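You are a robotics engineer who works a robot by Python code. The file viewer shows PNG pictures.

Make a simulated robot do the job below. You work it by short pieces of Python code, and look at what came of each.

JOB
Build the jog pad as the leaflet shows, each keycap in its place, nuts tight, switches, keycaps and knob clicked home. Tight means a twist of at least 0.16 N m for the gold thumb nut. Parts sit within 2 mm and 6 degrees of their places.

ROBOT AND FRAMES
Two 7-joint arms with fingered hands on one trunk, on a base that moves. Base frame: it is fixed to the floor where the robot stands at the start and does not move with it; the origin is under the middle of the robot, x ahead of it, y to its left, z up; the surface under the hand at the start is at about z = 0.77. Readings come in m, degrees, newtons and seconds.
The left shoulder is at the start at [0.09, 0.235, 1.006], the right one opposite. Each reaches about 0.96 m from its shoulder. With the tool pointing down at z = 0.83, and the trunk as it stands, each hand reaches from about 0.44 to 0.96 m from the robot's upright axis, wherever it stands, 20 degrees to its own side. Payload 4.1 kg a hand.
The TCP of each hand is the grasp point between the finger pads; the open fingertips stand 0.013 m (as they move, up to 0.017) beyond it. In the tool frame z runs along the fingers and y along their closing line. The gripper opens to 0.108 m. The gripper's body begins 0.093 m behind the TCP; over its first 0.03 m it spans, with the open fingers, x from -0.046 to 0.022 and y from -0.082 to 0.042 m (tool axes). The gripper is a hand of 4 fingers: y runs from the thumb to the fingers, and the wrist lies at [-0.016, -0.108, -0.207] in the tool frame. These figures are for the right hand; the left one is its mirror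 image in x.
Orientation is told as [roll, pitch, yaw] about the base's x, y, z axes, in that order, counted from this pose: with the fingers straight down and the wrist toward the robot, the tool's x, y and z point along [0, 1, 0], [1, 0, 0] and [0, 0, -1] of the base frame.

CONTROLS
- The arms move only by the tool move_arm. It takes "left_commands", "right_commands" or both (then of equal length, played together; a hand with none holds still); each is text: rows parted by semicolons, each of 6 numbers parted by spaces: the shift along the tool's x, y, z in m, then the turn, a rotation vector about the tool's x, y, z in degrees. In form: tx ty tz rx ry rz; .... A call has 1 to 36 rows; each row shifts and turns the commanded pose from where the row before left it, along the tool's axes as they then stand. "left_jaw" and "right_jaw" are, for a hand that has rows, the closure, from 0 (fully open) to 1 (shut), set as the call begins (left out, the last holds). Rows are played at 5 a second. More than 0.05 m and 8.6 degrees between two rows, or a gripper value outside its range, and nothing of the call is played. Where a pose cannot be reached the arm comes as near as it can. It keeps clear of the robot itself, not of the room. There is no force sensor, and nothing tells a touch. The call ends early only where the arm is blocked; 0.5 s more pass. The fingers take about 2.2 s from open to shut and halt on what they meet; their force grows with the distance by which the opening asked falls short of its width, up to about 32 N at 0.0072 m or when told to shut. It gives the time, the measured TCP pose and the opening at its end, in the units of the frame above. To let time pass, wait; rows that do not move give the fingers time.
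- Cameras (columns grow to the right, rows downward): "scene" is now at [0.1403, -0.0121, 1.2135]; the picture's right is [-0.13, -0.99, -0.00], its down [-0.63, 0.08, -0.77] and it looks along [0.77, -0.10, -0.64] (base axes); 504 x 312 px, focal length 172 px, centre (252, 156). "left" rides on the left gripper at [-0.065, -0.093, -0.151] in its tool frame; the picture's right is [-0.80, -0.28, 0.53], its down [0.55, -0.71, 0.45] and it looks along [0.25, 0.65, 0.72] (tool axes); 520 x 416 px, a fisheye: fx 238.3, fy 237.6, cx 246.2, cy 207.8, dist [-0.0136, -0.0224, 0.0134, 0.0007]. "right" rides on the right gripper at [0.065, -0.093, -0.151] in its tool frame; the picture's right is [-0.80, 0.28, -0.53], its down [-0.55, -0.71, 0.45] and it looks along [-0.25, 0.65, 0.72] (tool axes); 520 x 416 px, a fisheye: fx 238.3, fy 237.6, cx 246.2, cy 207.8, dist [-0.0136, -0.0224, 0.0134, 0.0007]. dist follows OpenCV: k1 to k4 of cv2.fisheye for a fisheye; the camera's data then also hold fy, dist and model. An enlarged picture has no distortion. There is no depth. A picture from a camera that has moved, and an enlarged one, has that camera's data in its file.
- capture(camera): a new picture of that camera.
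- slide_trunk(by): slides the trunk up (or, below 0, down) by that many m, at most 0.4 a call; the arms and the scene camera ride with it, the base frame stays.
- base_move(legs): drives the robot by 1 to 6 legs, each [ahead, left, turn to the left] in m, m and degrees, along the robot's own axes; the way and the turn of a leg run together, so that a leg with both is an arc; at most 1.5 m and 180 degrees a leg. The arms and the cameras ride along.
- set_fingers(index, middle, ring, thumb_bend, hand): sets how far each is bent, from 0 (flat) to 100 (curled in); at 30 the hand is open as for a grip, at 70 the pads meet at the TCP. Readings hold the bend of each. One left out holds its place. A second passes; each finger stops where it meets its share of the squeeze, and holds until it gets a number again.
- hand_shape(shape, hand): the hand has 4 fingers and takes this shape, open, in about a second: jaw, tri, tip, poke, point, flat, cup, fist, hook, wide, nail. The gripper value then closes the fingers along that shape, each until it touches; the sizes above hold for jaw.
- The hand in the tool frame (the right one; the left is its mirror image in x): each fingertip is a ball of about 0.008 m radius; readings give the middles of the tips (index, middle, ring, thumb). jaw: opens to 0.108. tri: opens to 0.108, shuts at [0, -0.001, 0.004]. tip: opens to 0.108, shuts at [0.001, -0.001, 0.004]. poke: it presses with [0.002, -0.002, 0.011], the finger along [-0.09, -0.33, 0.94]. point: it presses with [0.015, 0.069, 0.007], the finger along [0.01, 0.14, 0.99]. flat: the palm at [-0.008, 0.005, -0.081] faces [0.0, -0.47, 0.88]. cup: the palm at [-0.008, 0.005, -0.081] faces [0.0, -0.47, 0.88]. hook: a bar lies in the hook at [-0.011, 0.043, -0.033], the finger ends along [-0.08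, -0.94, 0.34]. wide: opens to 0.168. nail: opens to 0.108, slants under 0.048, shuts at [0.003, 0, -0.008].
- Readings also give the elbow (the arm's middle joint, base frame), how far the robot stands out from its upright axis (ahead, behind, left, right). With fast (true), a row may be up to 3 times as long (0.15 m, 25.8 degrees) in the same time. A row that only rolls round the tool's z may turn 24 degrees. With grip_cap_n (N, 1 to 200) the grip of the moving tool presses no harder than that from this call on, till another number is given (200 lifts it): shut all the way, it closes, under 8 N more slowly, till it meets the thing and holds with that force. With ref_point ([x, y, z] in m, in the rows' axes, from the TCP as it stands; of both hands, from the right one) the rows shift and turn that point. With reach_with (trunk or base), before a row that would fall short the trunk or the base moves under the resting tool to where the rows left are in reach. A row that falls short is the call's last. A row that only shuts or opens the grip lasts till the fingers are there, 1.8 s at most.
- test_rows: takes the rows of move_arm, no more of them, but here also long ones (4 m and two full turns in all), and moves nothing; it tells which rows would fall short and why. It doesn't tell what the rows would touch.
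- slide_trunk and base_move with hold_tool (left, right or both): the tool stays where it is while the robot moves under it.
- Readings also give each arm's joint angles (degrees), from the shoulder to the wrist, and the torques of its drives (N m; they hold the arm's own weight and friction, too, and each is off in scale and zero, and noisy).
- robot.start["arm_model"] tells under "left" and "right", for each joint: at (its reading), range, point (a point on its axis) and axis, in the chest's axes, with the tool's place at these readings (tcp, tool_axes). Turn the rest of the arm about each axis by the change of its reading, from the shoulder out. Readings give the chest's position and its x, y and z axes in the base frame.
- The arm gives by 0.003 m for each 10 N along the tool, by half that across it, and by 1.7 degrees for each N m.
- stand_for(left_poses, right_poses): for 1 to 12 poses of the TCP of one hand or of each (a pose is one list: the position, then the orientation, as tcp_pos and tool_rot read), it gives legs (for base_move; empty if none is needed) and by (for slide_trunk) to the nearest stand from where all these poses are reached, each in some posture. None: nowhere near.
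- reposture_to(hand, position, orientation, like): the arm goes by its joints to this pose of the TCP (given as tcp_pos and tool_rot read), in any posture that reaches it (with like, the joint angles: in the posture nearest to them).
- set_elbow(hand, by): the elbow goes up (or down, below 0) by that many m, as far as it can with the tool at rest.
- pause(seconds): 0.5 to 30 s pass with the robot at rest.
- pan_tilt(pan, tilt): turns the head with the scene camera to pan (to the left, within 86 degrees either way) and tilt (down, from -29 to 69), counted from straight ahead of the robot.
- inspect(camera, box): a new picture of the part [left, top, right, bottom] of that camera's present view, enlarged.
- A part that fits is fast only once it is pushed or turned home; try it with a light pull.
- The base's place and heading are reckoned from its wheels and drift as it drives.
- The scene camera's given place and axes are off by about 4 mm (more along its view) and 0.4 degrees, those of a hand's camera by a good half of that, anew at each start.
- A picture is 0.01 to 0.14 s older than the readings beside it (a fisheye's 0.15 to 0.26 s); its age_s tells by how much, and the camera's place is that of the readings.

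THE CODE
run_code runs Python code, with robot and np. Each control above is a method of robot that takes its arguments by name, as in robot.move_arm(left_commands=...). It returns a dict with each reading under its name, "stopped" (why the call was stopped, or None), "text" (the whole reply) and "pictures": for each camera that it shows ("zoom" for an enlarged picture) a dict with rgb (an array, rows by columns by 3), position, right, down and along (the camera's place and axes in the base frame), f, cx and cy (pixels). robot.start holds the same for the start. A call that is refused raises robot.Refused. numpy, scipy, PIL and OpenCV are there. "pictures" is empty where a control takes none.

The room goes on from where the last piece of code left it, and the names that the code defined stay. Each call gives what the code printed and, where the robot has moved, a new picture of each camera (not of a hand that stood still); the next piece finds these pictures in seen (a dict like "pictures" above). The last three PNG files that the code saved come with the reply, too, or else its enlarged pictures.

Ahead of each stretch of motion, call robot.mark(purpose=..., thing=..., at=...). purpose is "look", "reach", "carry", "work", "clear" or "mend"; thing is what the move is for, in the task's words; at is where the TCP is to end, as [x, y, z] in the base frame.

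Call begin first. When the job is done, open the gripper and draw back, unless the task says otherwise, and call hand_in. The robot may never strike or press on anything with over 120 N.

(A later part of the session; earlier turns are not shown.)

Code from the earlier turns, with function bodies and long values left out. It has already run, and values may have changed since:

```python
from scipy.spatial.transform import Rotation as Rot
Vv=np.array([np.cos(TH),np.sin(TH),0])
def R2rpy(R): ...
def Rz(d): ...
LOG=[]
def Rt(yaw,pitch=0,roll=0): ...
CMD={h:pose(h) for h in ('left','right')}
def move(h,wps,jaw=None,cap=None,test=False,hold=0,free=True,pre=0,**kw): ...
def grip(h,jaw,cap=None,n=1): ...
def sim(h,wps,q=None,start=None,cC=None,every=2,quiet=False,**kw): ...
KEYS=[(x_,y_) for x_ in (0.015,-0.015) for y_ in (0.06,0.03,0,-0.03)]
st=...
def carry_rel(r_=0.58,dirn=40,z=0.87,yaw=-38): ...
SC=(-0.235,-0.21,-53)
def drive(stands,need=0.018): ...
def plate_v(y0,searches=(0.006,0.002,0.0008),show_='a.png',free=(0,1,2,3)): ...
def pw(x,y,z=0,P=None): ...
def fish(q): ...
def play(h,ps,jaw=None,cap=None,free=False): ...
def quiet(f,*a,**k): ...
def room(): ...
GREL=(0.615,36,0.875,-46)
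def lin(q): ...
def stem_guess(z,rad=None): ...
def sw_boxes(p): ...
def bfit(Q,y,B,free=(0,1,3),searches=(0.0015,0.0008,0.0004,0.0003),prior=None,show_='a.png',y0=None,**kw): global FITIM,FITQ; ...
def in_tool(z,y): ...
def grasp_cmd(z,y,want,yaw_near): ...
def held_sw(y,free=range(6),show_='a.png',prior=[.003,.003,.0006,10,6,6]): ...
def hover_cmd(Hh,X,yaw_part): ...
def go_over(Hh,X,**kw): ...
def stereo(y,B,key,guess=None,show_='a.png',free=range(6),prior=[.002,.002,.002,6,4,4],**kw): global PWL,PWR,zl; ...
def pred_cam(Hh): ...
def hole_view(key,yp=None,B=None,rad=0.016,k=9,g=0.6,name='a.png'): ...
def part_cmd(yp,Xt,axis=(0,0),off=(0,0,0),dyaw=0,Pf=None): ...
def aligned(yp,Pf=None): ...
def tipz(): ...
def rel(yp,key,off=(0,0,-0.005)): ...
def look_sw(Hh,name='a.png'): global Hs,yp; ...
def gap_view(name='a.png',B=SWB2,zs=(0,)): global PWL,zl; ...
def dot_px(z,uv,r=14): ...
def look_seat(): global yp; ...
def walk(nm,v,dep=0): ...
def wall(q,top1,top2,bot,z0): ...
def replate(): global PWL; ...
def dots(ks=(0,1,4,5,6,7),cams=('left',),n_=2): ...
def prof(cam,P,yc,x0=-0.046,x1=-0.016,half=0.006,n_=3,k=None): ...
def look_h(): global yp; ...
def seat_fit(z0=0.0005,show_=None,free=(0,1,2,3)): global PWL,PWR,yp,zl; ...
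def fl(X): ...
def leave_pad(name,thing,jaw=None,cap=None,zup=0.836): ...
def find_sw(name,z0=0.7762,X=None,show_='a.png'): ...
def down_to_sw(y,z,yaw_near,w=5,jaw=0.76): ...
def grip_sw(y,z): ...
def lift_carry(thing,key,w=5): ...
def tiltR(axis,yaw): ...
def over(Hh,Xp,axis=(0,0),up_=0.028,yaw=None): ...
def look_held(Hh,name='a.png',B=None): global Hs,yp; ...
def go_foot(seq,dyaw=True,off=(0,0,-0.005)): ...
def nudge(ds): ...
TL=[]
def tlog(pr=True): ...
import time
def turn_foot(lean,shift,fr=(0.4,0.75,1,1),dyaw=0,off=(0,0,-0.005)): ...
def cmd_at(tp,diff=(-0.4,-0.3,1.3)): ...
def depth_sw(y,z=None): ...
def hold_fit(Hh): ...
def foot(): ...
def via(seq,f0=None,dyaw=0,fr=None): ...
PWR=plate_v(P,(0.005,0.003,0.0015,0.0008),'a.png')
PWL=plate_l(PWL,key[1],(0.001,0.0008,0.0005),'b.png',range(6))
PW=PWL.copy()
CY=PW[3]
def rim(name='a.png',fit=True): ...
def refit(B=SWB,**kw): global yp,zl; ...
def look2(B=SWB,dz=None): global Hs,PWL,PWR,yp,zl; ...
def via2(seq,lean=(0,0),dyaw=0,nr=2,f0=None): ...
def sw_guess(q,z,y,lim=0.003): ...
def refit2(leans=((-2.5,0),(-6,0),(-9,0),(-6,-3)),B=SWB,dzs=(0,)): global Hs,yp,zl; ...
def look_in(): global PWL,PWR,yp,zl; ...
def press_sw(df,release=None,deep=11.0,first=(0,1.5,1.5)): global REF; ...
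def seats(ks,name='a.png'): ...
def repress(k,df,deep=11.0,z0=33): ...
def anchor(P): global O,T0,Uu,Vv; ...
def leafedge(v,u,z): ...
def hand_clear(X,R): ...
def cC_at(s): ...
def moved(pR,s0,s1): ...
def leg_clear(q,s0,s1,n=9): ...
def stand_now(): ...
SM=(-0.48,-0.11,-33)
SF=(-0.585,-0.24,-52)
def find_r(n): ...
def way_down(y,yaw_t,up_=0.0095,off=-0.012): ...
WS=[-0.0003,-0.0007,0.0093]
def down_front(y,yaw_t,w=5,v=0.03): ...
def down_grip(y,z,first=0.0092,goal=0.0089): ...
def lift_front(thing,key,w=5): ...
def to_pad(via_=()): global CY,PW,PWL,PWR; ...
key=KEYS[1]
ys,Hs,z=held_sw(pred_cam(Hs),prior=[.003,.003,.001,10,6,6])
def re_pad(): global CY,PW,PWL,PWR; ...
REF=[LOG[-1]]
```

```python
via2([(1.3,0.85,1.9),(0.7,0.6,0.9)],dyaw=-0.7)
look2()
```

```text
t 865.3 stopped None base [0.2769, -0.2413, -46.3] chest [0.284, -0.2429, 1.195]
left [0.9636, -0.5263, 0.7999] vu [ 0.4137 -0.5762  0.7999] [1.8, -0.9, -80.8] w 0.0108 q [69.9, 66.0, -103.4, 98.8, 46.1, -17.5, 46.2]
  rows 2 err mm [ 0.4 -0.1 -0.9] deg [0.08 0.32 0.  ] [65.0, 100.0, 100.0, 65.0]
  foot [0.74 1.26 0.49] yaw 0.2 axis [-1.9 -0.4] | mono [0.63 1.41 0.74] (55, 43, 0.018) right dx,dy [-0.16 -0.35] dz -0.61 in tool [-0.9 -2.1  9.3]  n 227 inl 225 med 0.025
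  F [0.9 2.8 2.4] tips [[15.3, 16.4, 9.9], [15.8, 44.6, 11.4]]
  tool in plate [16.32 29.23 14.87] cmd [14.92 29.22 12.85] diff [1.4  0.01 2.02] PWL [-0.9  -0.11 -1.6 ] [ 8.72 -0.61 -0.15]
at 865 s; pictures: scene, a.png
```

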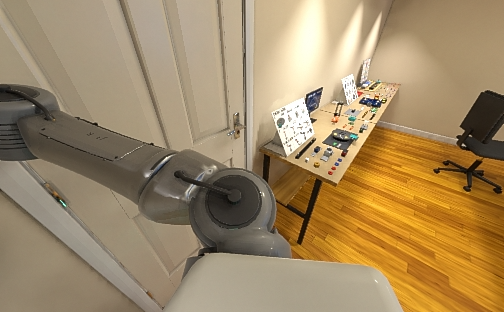

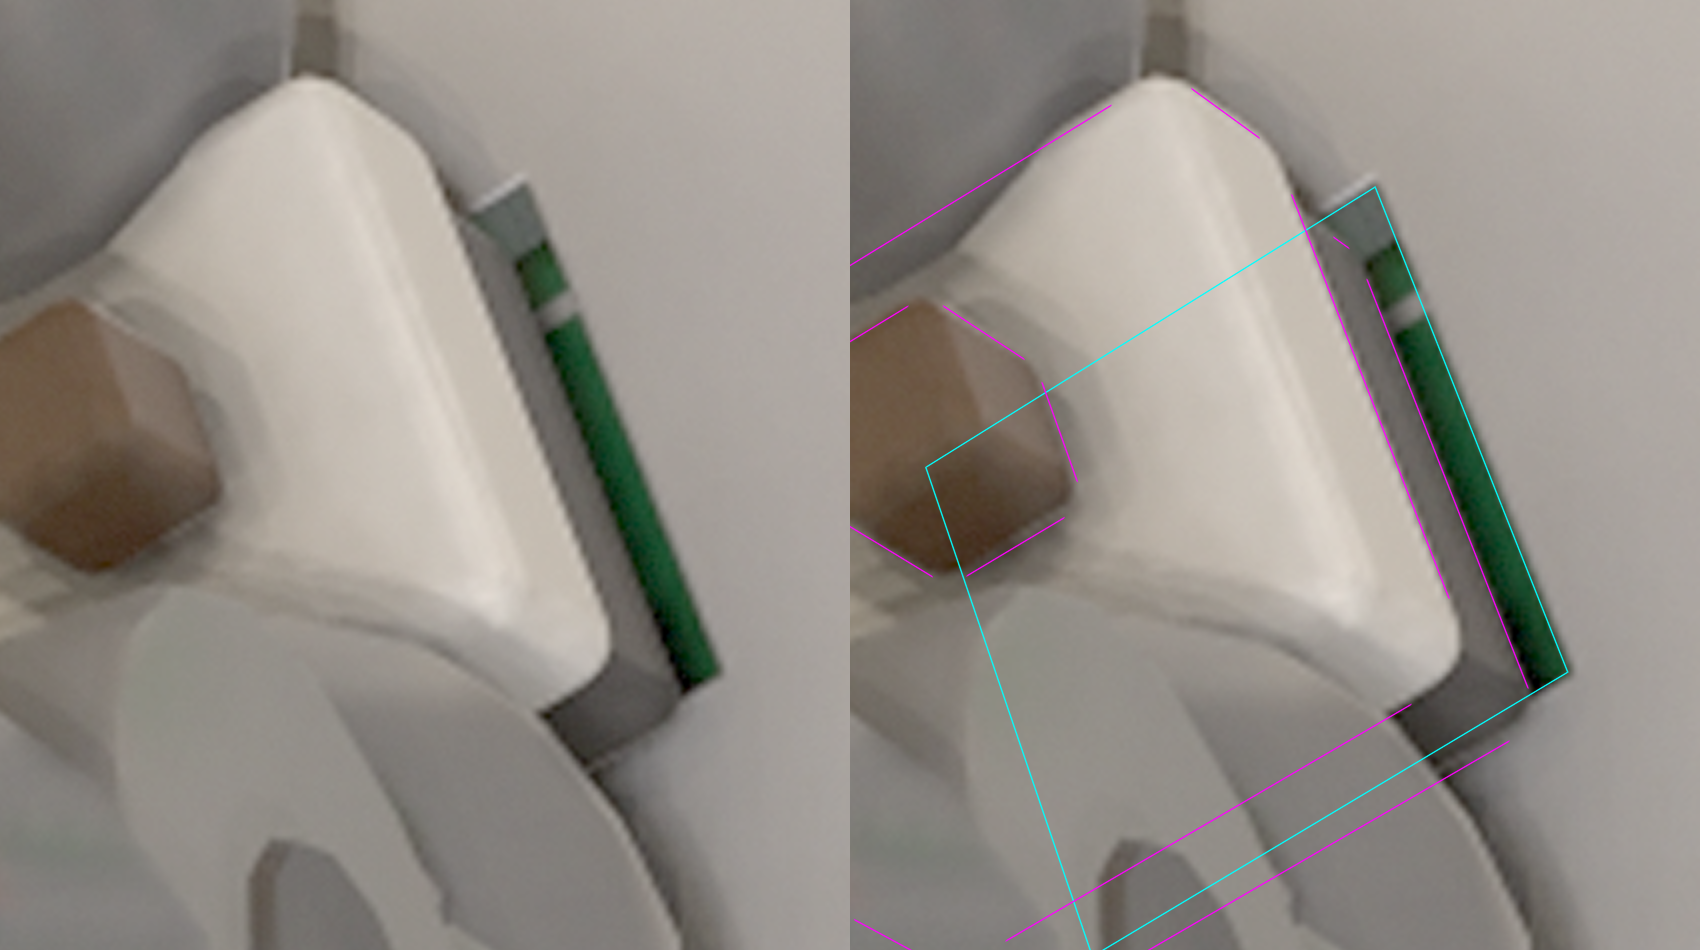

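```python
via([(0.7,0.7,-0.2),(0.7,0.2,-0.6),(0.6,-0.3,-0.8),(0.4,-0.7,-1.0),(-0.1,-0.7,-1.1),(-0.6,-0.5,-1.3),(-0.7,-0.3,-1.7),(-0.3,-0.1,-2.1)])
look2()
```

```text
t 867.0 stopped None base [0.277, -0.2413, -46.3] chest [0.2837, -0.2425, 1.195]
left [0.9637, -0.5266, 0.8001] vu [ 0.4138 -0.5765  0.8001] [2.0, -0.9, -80.9] w 0.0108 q [69.6, 65.8, -103.0, 98.6, 45.8, -17.7, 46.3]
  rows 8 err mm [1.3 1.1 1.8] deg [ 0.11  0.13 -0.09] [66.0, 100.0, 100.0, 65.0]
  foot [ 0.23 -0.39 -1.45] yaw -0.5 axis [-6.   0.3] | mono [ 0.26 -0.44 -1.53] (64, 50, 0.046) right dx,dy [0.01 0.11] dz 0.20 in tool [-0.3 -2.6  9.5]  n 234 inl 229 med 0.028
  F [-1.4  0.9  4.4] tips [[14.7, 14.4, 8.1], [14.9, 42.9, 10.2]]
  tool in plate [14.79 27.14 13.05] cmd [13.89 27.85 10.26] diff [ 0.91 -0.71  2.79] PWL [ 0.84  0.58 -0.01] [ 9.21 -0.53 -0.18]
at 867 s; pictures: scene, a.png
```

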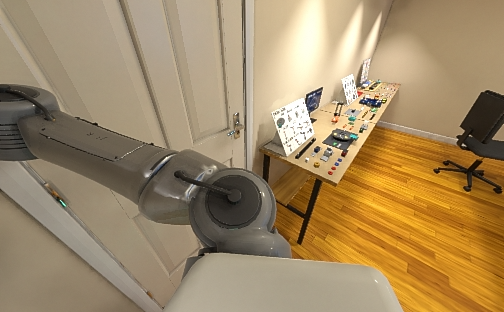

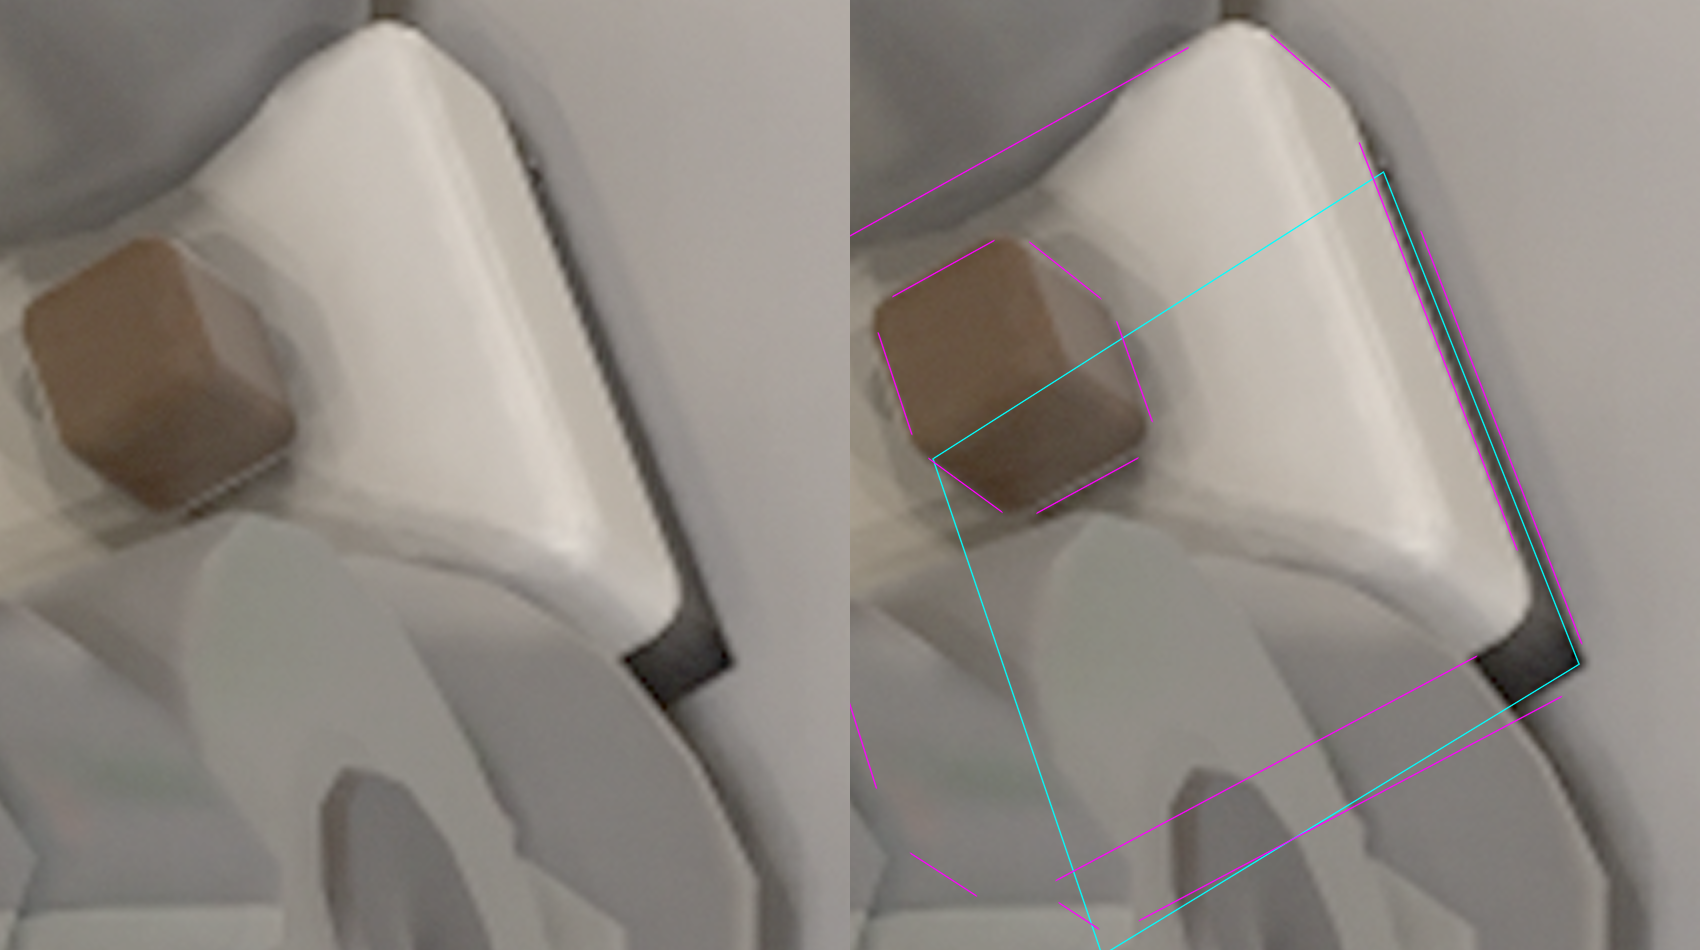

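```python
p0,R0=CMD['left'];play('left',[(p0+Rz(CY)@np.array(d)/1000,R0) for d in ((0.3,0.6,1.0),(0.4,0.9,1.6))],jaw=0.83,cap=5)
print(st['left_fingertips']);look_in()
```

```text
t 867.9 stopped None base [0.2769, -0.2413, -46.3] chest [0.2838, -0.2428, 1.1949]
left [0.9642, -0.5265, 0.7999] vu [ 0.4143 -0.5764  0.7999] [1.9, -0.7, -80.8] w 0.0134 q [69.7, 66.0, -103.2, 98.7, 46.0, -17.6, 46.2]
  rows 2 err mm [1.5 0.3 0. ] deg [0.29 0.26 0.01] [64.0, 100.0, 100.0, 64.0]
[[-0.0008, 0.014, 0.0048], [0.009, -0.0029, -0.0619], [0.0268, -0.0056, -0.0695], [0.0003, -0.0179, 0.0033]]
  in hole [-0.21  0.3   3.44] yaw -0.6 axis [-3.6  4.4] (57, 46, 0.026) tips [[14.4, 14.3, 8.6], [15.4, 46.2, 9.8]]
  tool in plate [15.08 28.34 13.27] cmd [14.29 28.75 11.86] diff [ 0.79 -0.42  1.41] PWL [ 0.84  0.54 -0.28] [ 9.13 -0.8  -0.26]
at 868 s; pictures: scene, left, a.png
```

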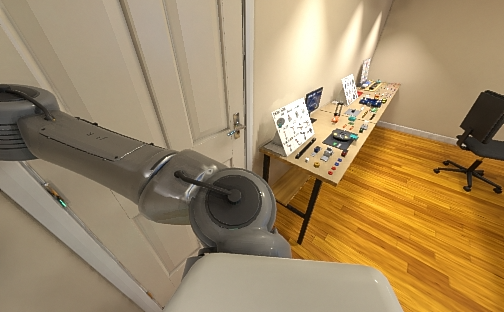

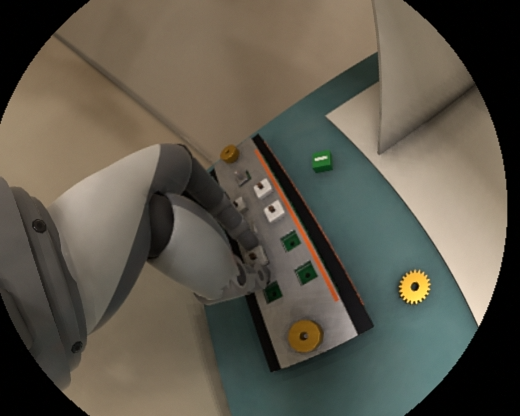

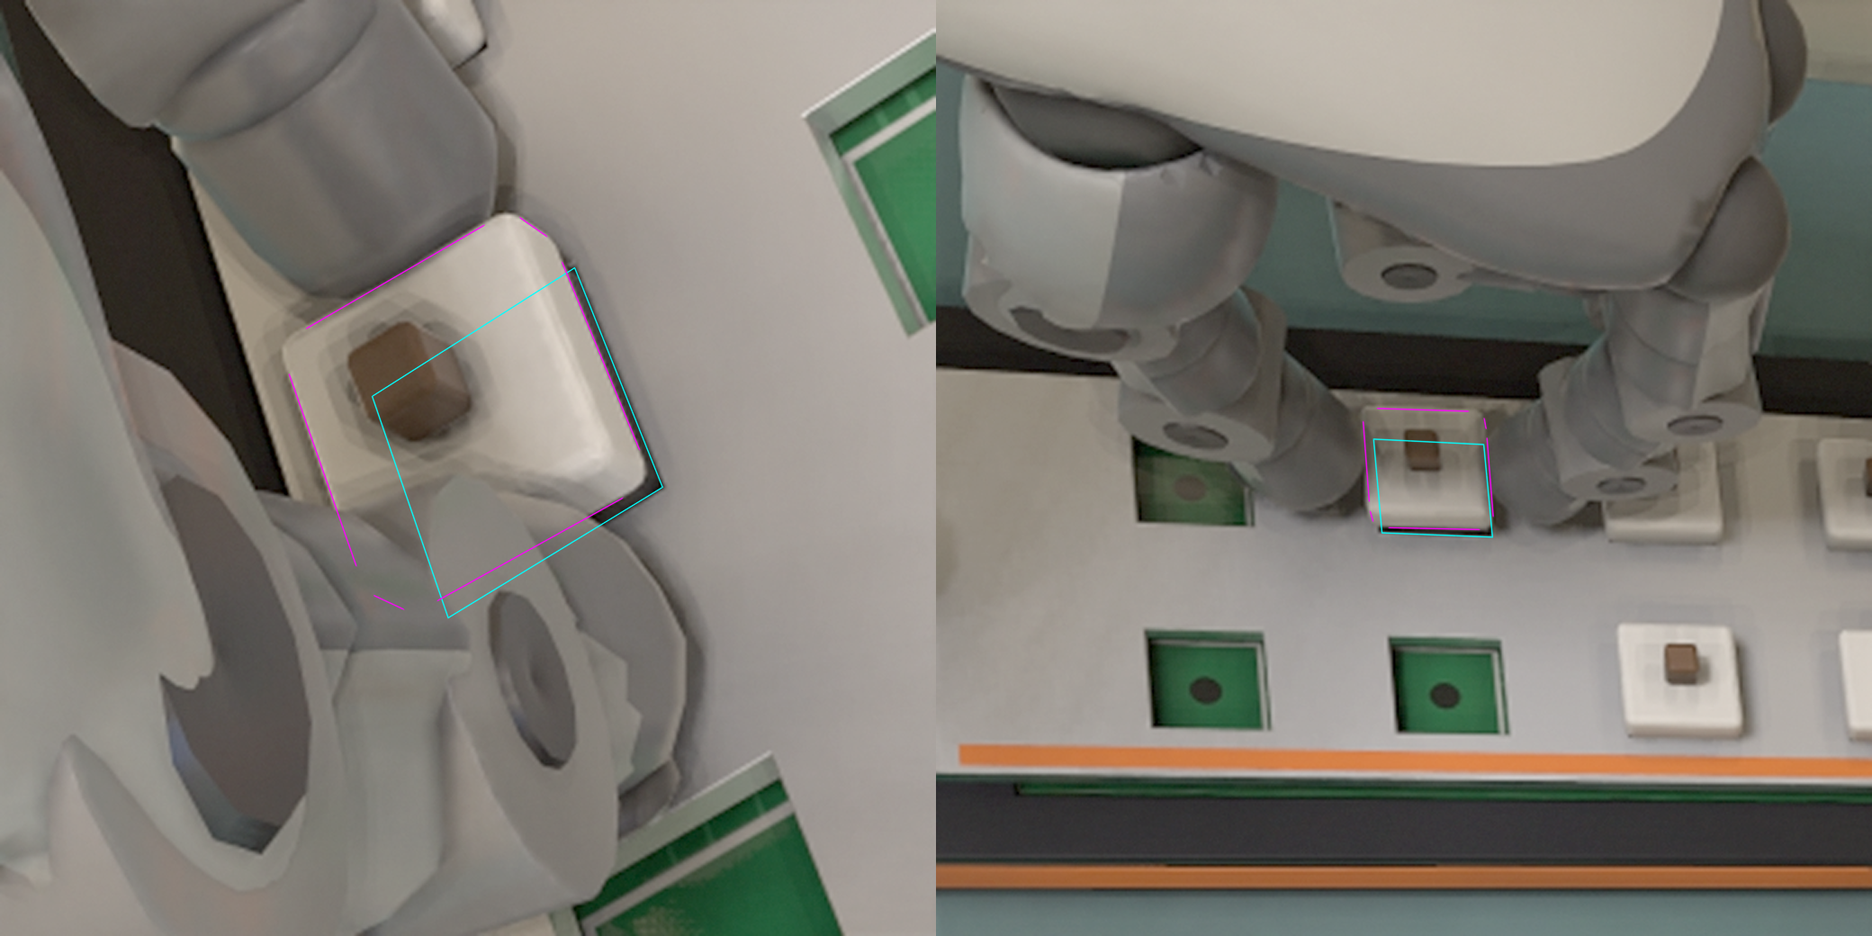

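```python
def rise_sw(df,jaw=None):
    global REF
    K=np.r_[key,0]*1000;Rv=Rt(CY-90);p0,R0=CMD['left'];df=np.array(df,float);x0=Rz(CY).T@(p0-PW[:3])*1000+df-K;rv=Rot.from_matrix(Rv@R0.T).as_rotvec()
    robot.mark(purpose='work',thing='switch',at=fl(cmd_at(K+[2.6,2.6,11],df)))
    play('left',[(cmd_at(K+np.r_[x0[:2]+(np.array([2.6,2.6])-x0[:2])*a,z_],df),Rot.from_rotvec(rv*b).as_matrix()@R0) for z_,a,b in ((x0[2]+2.5,0,0),(max(19,x0[2]+5),0.05,0.15),(26,0.4,0.6),(30,0.9,0.9),(31,1,1))],jaw=jaw,cap=5)
    REF=[LOG[-1]]
def press2(deep=11.0,z1=33):
    K=np.r_[key,0]*1000;Rv=Rt(CY-90);t=TL[-1];df=t['tp']*1000-Rz(CY).T@(CMD['left'][0]-PW[:3])*1000;df[2]=min(max(df[2]+0.5,0.5),1.8);print('diff',np.round(df,2))
    play('left',[(cmd_at(K+[2.6,2.6+dy,z_],df),Rv) for z_,dy in ((31,0),(30,0),(27,0),(23,0),(19,0.3),(15,0.8),(deep+1,1.2),(deep,1.3),(deep,1.3),(17,0.6),(24,0),(30,0),(z1,0))],jaw=1.0,cap=200)
rise_sw((0.5,-0.6,1.2),0.8);look_in()
```

```text
t 869.5 stopped None base [0.2769, -0.2413, -46.3] chest [0.284, -0.2429, 1.195]
left [0.9659, -0.5223, 0.8178] vu [ 0.4165 -0.5725  0.8178] [0.2, 0.1, -80.7] w 0.0214 q [75.1, 67.1, -107.9, 100.0, 53.8, -16.0, 42.6]
  rows 5 err mm [ 1.1 -0.4 -0. ] deg [ 0.13 -0.18  0.16] [60.0, 96.0, 95.0, 62.0]
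  in hole [0.13 0.08 1.11] yaw 0.1 axis [0.2 0.1] (67, 65, 0.008) tips [[18.2, 13.2, 24.7], [19.3, 52.7, 27.1]]
  tool in plate [18.23 32.78 30.3 ] cmd [17.1 33.2 29.8] diff [ 1.13 -0.42  0.5 ] PWL [-0.82  0.62 -2.04] [ 9.16 -0.5  -0.05]
at 869 s; pictures: scene, left, a.png
```

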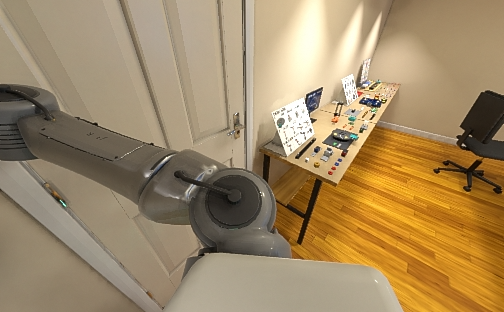

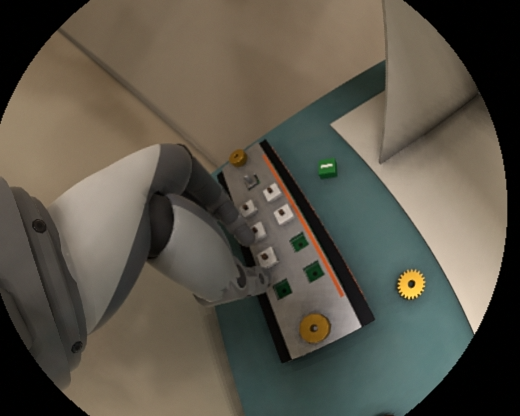

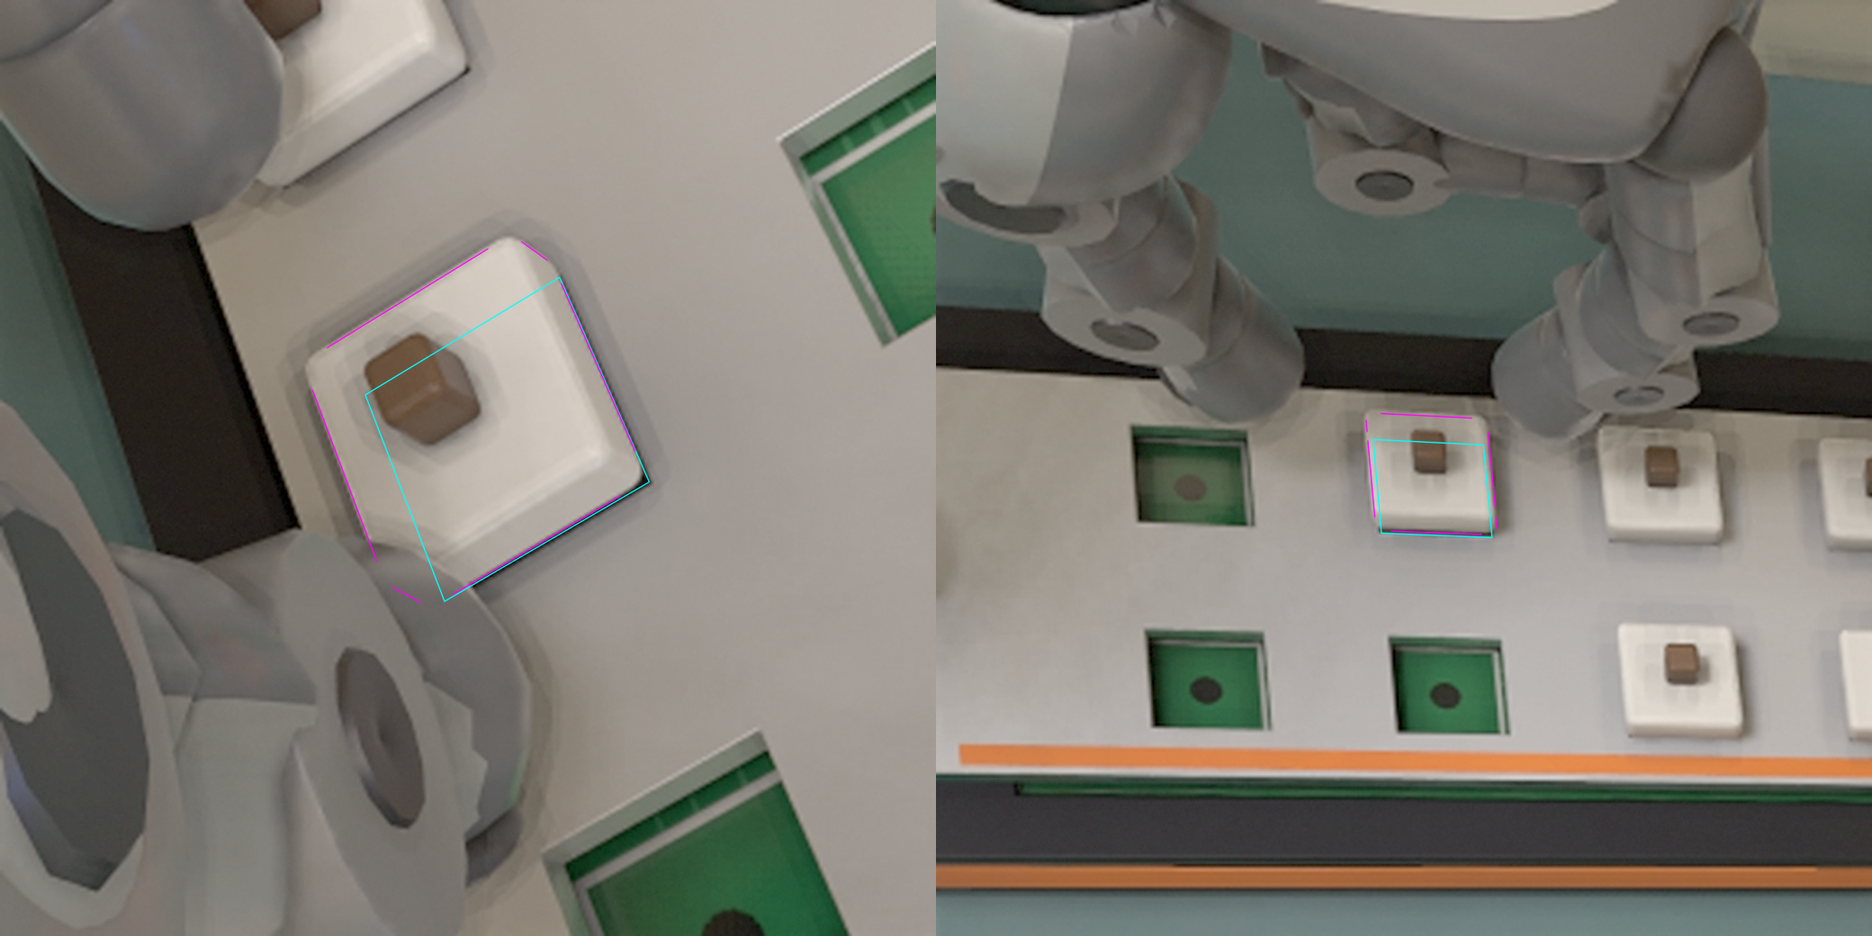

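```python
press2();FILLED=[3,7,2,6,1]
seat_fit(show_=None); tlog(); seats([1,2,6])
```

```text
diff [ 1.13 -0.42  1.  ]
t 873.2 stopped None base [0.2769, -0.2413, -46.3] chest [0.284, -0.2429, 1.1949]
left [0.9647, -0.5222, 0.819] vu [ 0.4153 -0.5722  0.819 ] [-0.1, 0.2, -80.9] w 0.0 q [75.6, 67.1, -108.3, 100.1, 55.2, -15.9, 41.7]
  rows 13 err mm [ 0.5  0.  -1. ] deg [ 0.18  0.13 -0.04] [69.0, 96.0, 98.0, 70.0]
  seat [0.08 0.02 0.33] [-89.7   0.    0. ] (71, 56, 0.028) tip [16.0, 28.1, 28.1] F [-0.4 -1.3 -1.7]
  tool in plate [17.82 32.53 32.07] cmd [16.47 33.02 32.  ] diff [ 1.35 -0.49  0.08] PWL [-0.06  1.19 -0.77] [ 9.23 -0.87 -0.19]
at 878 s; pictures: scene, left, a.png
```

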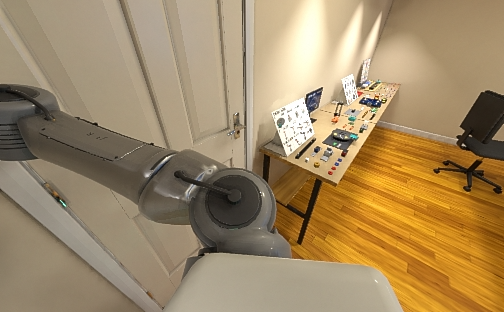

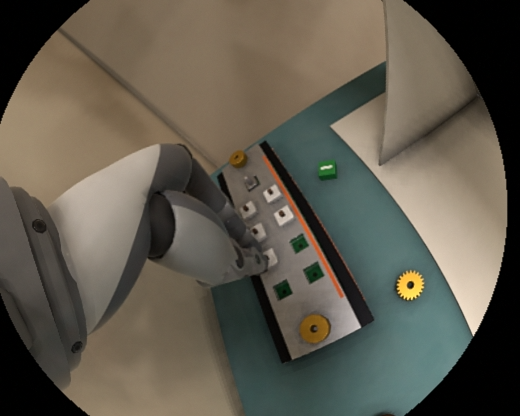

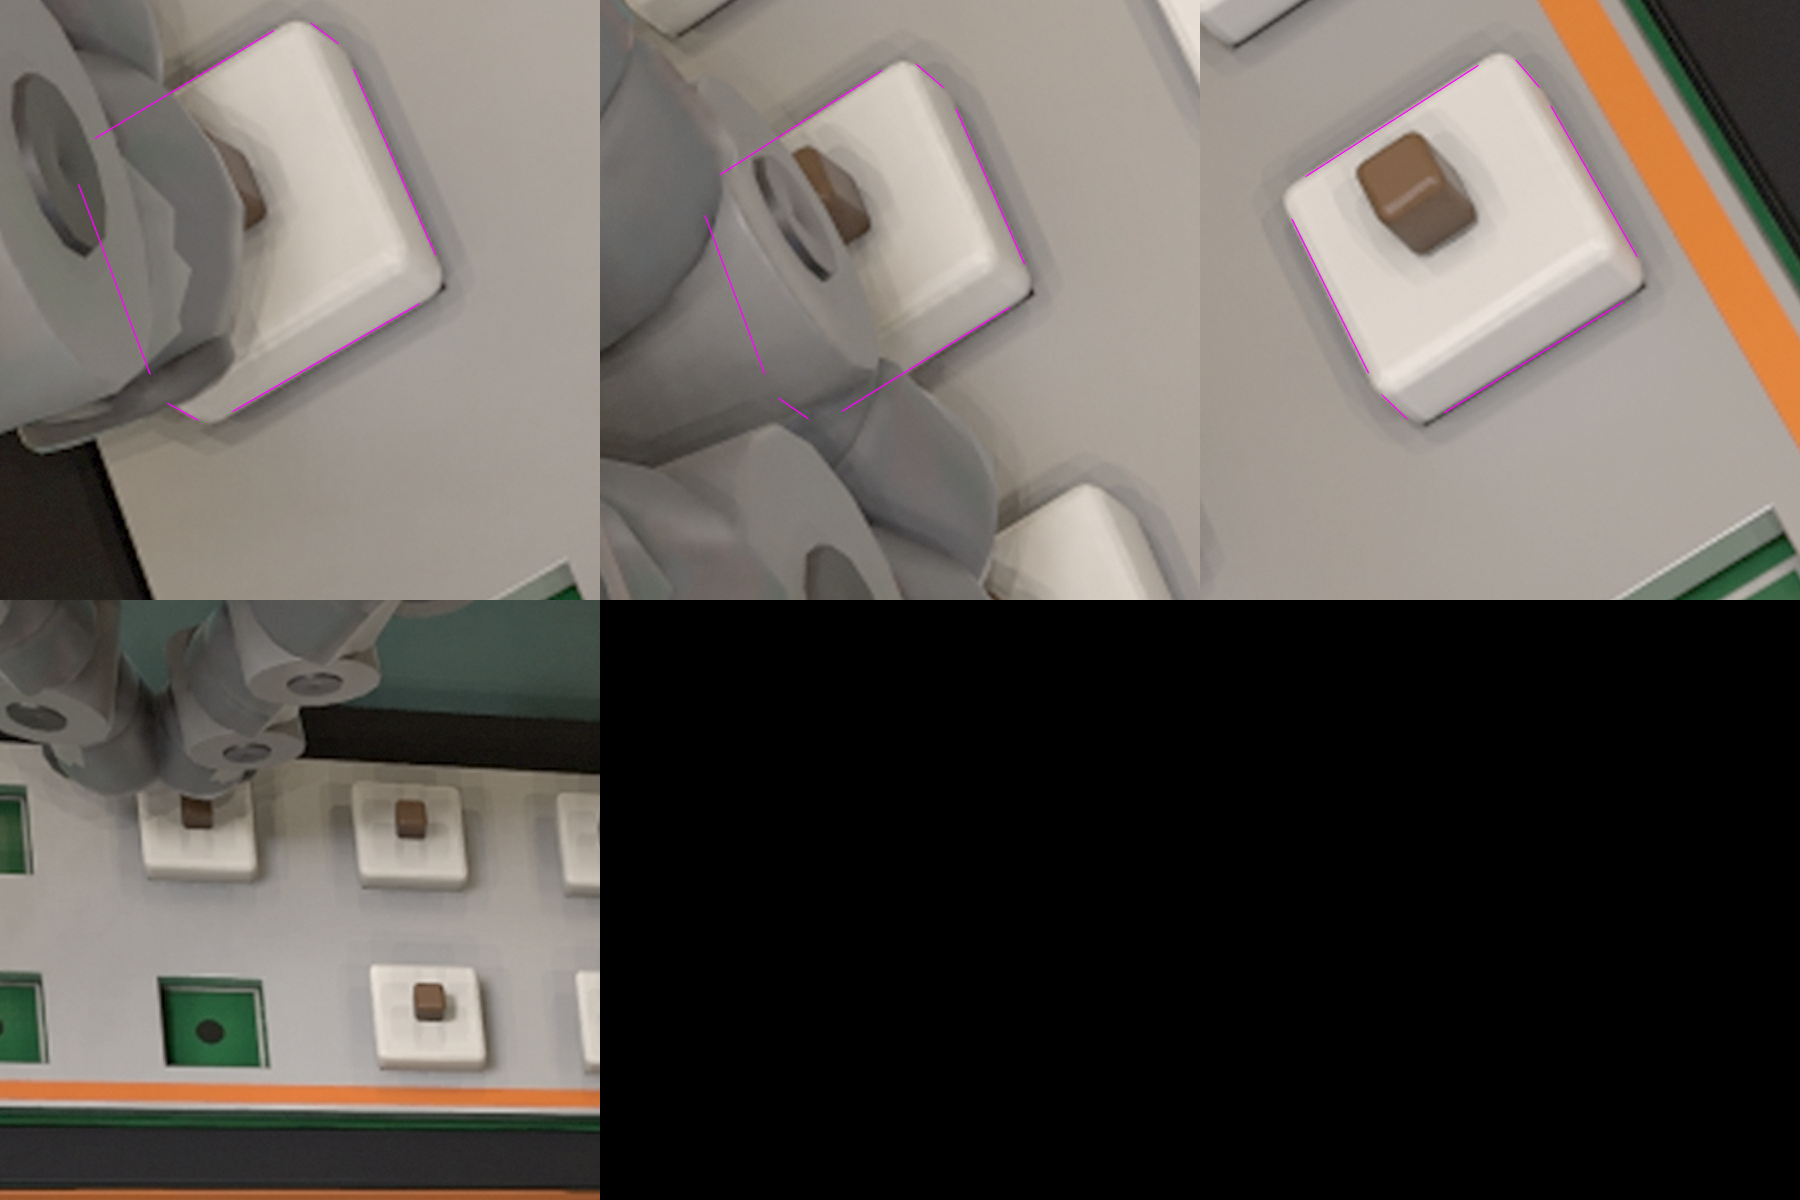

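```python
leave_pad('s6','switch',0.78,6)
drive([SM,SF],need=0.022);time.sleep(0.8)
print(stand_now());ys=find_r('s6')
sim('left',way_down(ys,-70,0.012),v=0.03,w=5,blend=0.02)
```

```text
rows 8 worst (0.033, 'back', 1, 0) end [  84   94 -121  129   56  -13   24] 
t 880.7 stopped None base [0.2769, -0.2413, -46.3] chest [0.2839, -0.2429, 1.1947]
left [0.8835, -0.351, 0.8741] vu [ 0.3543 -0.3928  0.8741] [-0.2, 0.0, -92.3] w 0.0223 q [84.7, 93.7, -122.7, 128.6, 55.7, -11.6, 23.8]
  rows 8 err mm [ 1.5  0.3 -0.9] deg [0.01 0.2  0.  ] [60.0, 93.0, 95.0, 62.0]
(0.04, 'leaf')
base clearance {'left': (0.029, 'leaf', 0, 0.1), 'right': (0.07, 'right', 1, 1.0)}
t 884.1 stopped None base [-0.0667, -0.3105, -45.1] chest [-0.0625, -0.3135, 1.1943]
left [0.5386, -0.4127, 0.8757] vu [ 0.0046 -0.4146  0.8757] [-0.2, 0.2, -91.5] w 0.0223 q [84.9, 93.6, -122.7, 128.7, 55.9, -11.8, 23.8]
(np.float64(-0.5849847490340877), np.float64(-0.24358187371885615), -51.68868113598378)
bfit [ 0.5988 -0.5497  0.7762 26.3688  0.      0.    ] (64, 62, 0.056)
  vu [ 0.0487 -0.5575  0.7762] table yaw 19.8
0 [ 0.006 -0.424  0.873] [  82   92 -119  128   52  -13   30] ((0.196, 'leaf'), (0.147, 'leaf'), (0.112, 'leaf')) 
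2 [ 0.015 -0.466  0.86 ] [  71   87 -106  124   38  -20   50] ((0.183, 'leaf'), (0.15, 'g1'), (0.093, 'leaf')) 
4 [ 0.024 -0.512  0.846] [ 66  80 -99 119  33 -29  64] ((0.169, 'table'), (0.154, 'leaf'), (0.073, 'leaf')) 
6 [ 0.038 -0.552  0.824] [ 64  73 -96 113  31 -34  72] ((0.144, 'table'), (0.145, 'leaf'), (0.047, 'leaf')) 
8 [ 0.049 -0.558  0.798] [ 62  70 -96 108  29 -31  71] ((0.118, 'table'), (0.122, 'leaf'), (0.025, 'leaf')) 
rows 9 worst (0.025, 'leaf', 2, 8) end [ 62  70 -96 108  29 -31  71]
at 884 s; pictures: scene, right, left, a.png
```

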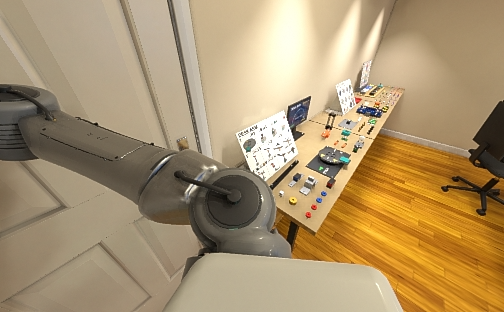

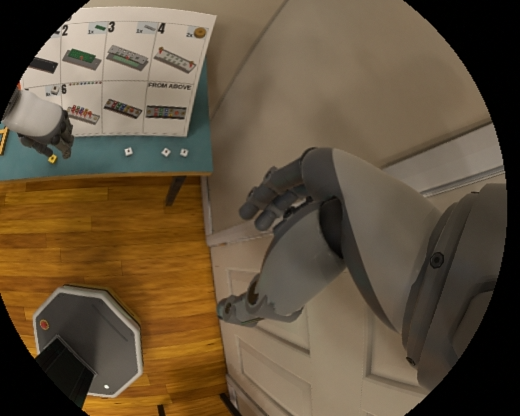

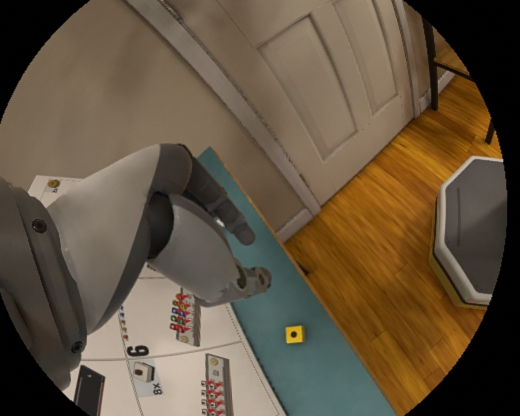

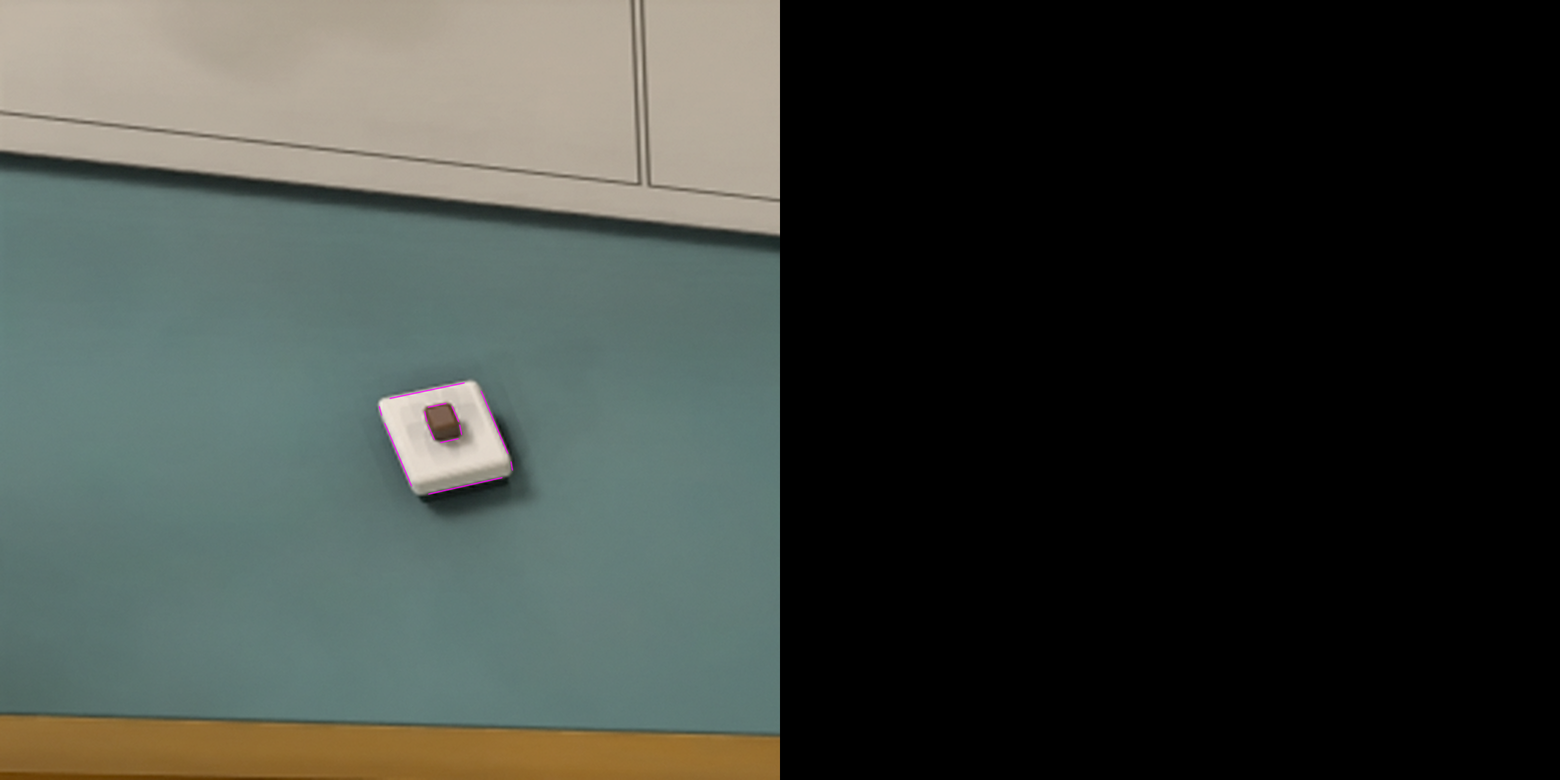

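```python
def down_grip(y,z,first=0.0091,goal=0.0093,hi=0.0099):
    y,z=depth_sw(y,z);tg=grasp_cmd(z,y,[WS[0],WS[1],first],R2rpy(CMD['left'][1])[2]);p0,R0=CMD['left']
    if np.degrees(Rot.from_matrix(tg[1]@R0.T).magnitude())<0.8: tg=(tg[0],R0)
    play('left',[(p0+(tg[0]-p0)*s_,tg[1]) for s_ in (0.45,0.8,1,1)])
    y,z=depth_sw(y);h=in_tool(z,y)[0][2]
    if h>hi:
        p0,R0=CMD['left'];play('left',[(p0+[0,0,(goal-h)*0.8],R0)]);y,z=depth_sw(y);h=in_tool(z,y)[0][2]
    if not 0.0079<h<hi: print('HEIGHT OFF',h);return y,None,z
    grip('left',1.0,5);return held_sw(y)
ys,z=down_front(ys,-70)
ys,Hs,z=down_grip(ys,z)
```

```text
rows 9 worst (0.025, 'leaf', 2, 8) end [ 62  70 -96 108  29 -31  71] 
t 886.3 stopped None base [-0.0665, -0.3103, -45.0] chest [-0.0602, -0.313, 1.1969]
left [0.6005, -0.5514, 0.7973] vu [ 0.0502 -0.5594  0.7973] [-0.3, -0.1, -63.4] w 0.0223 q [59.7, 69.8, -94.0, 107.2, 28.8, -31.5, 70.9]
  rows 10 err mm [ 1.1 -1.2 -0.2] deg [-0.22  0.22  0.23] [60.0, 93.0, 95.0, 62.0]
(0.02, 'leaf')
bfit [ 0.5995 -0.5483  0.7762 26.5512  0.      0.    ] (71, 52, 0.064)
  in tool [-0.1 -3.6 20.8] -0.1444648884836397 0.0223
  by size [ 0.6 -2.5 22.9] by table [-0.1 -3.6 20.8] cmd z-table 21.3 (75, 70, 0.026)
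t 887.5 stopped None base [-0.0665, -0.3104, -45.0] chest [-0.0602, -0.313, 1.1969]
left [0.6, -0.5475, 0.7836] vu [ 0.0501 -0.5555  0.7836] [-0.2, -0.2, -63.4] w 0.0223 q [57.6, 69.1, -93.2, 106.1, 26.8, -31.0, 71.4]
  rows 4 err mm [ 1.2  0.5 -1. ] deg [-0.27  0.09  0.23] [60.0, 93.0, 95.0, 62.0]
  by size [ 0.3 -0.3  8.5] by table [ 0.2 -0.4  8.4] cmd z-table 8.4 (85, 78, 0.029)
t 889.0 stopped None base [-0.0665, -0.3104, -45.0] chest [-0.0603, -0.313, 1.1969]
left [0.6001, -0.5475, 0.7839] vu [ 0.0502 -0.5555  0.7839] [-0.2, -0.2, -63.4] w 0.0084 q [57.7, 69.1, -93.2, 106.1, 26.9, -31.0, 71.4]
   [65.0, 97.0, 99.0, 66.0] [[-0.001, 0.0127, 0.0048], [0.0092, -0.0034, -0.0573], [0.0269, -0.0074, -0.0654], [0.0003, -0.0143, 0.003]]
bfit [ 0.5994 -0.5457  0.7767 26.2832 -0.4049  0.8983] (64, 49, 0.026)
  in tool [-0.5 -1.6  8.2] yaw -0.4 axis in tool [-0.6  1. ]
at 889 s; pictures: scene, left, a.png
```

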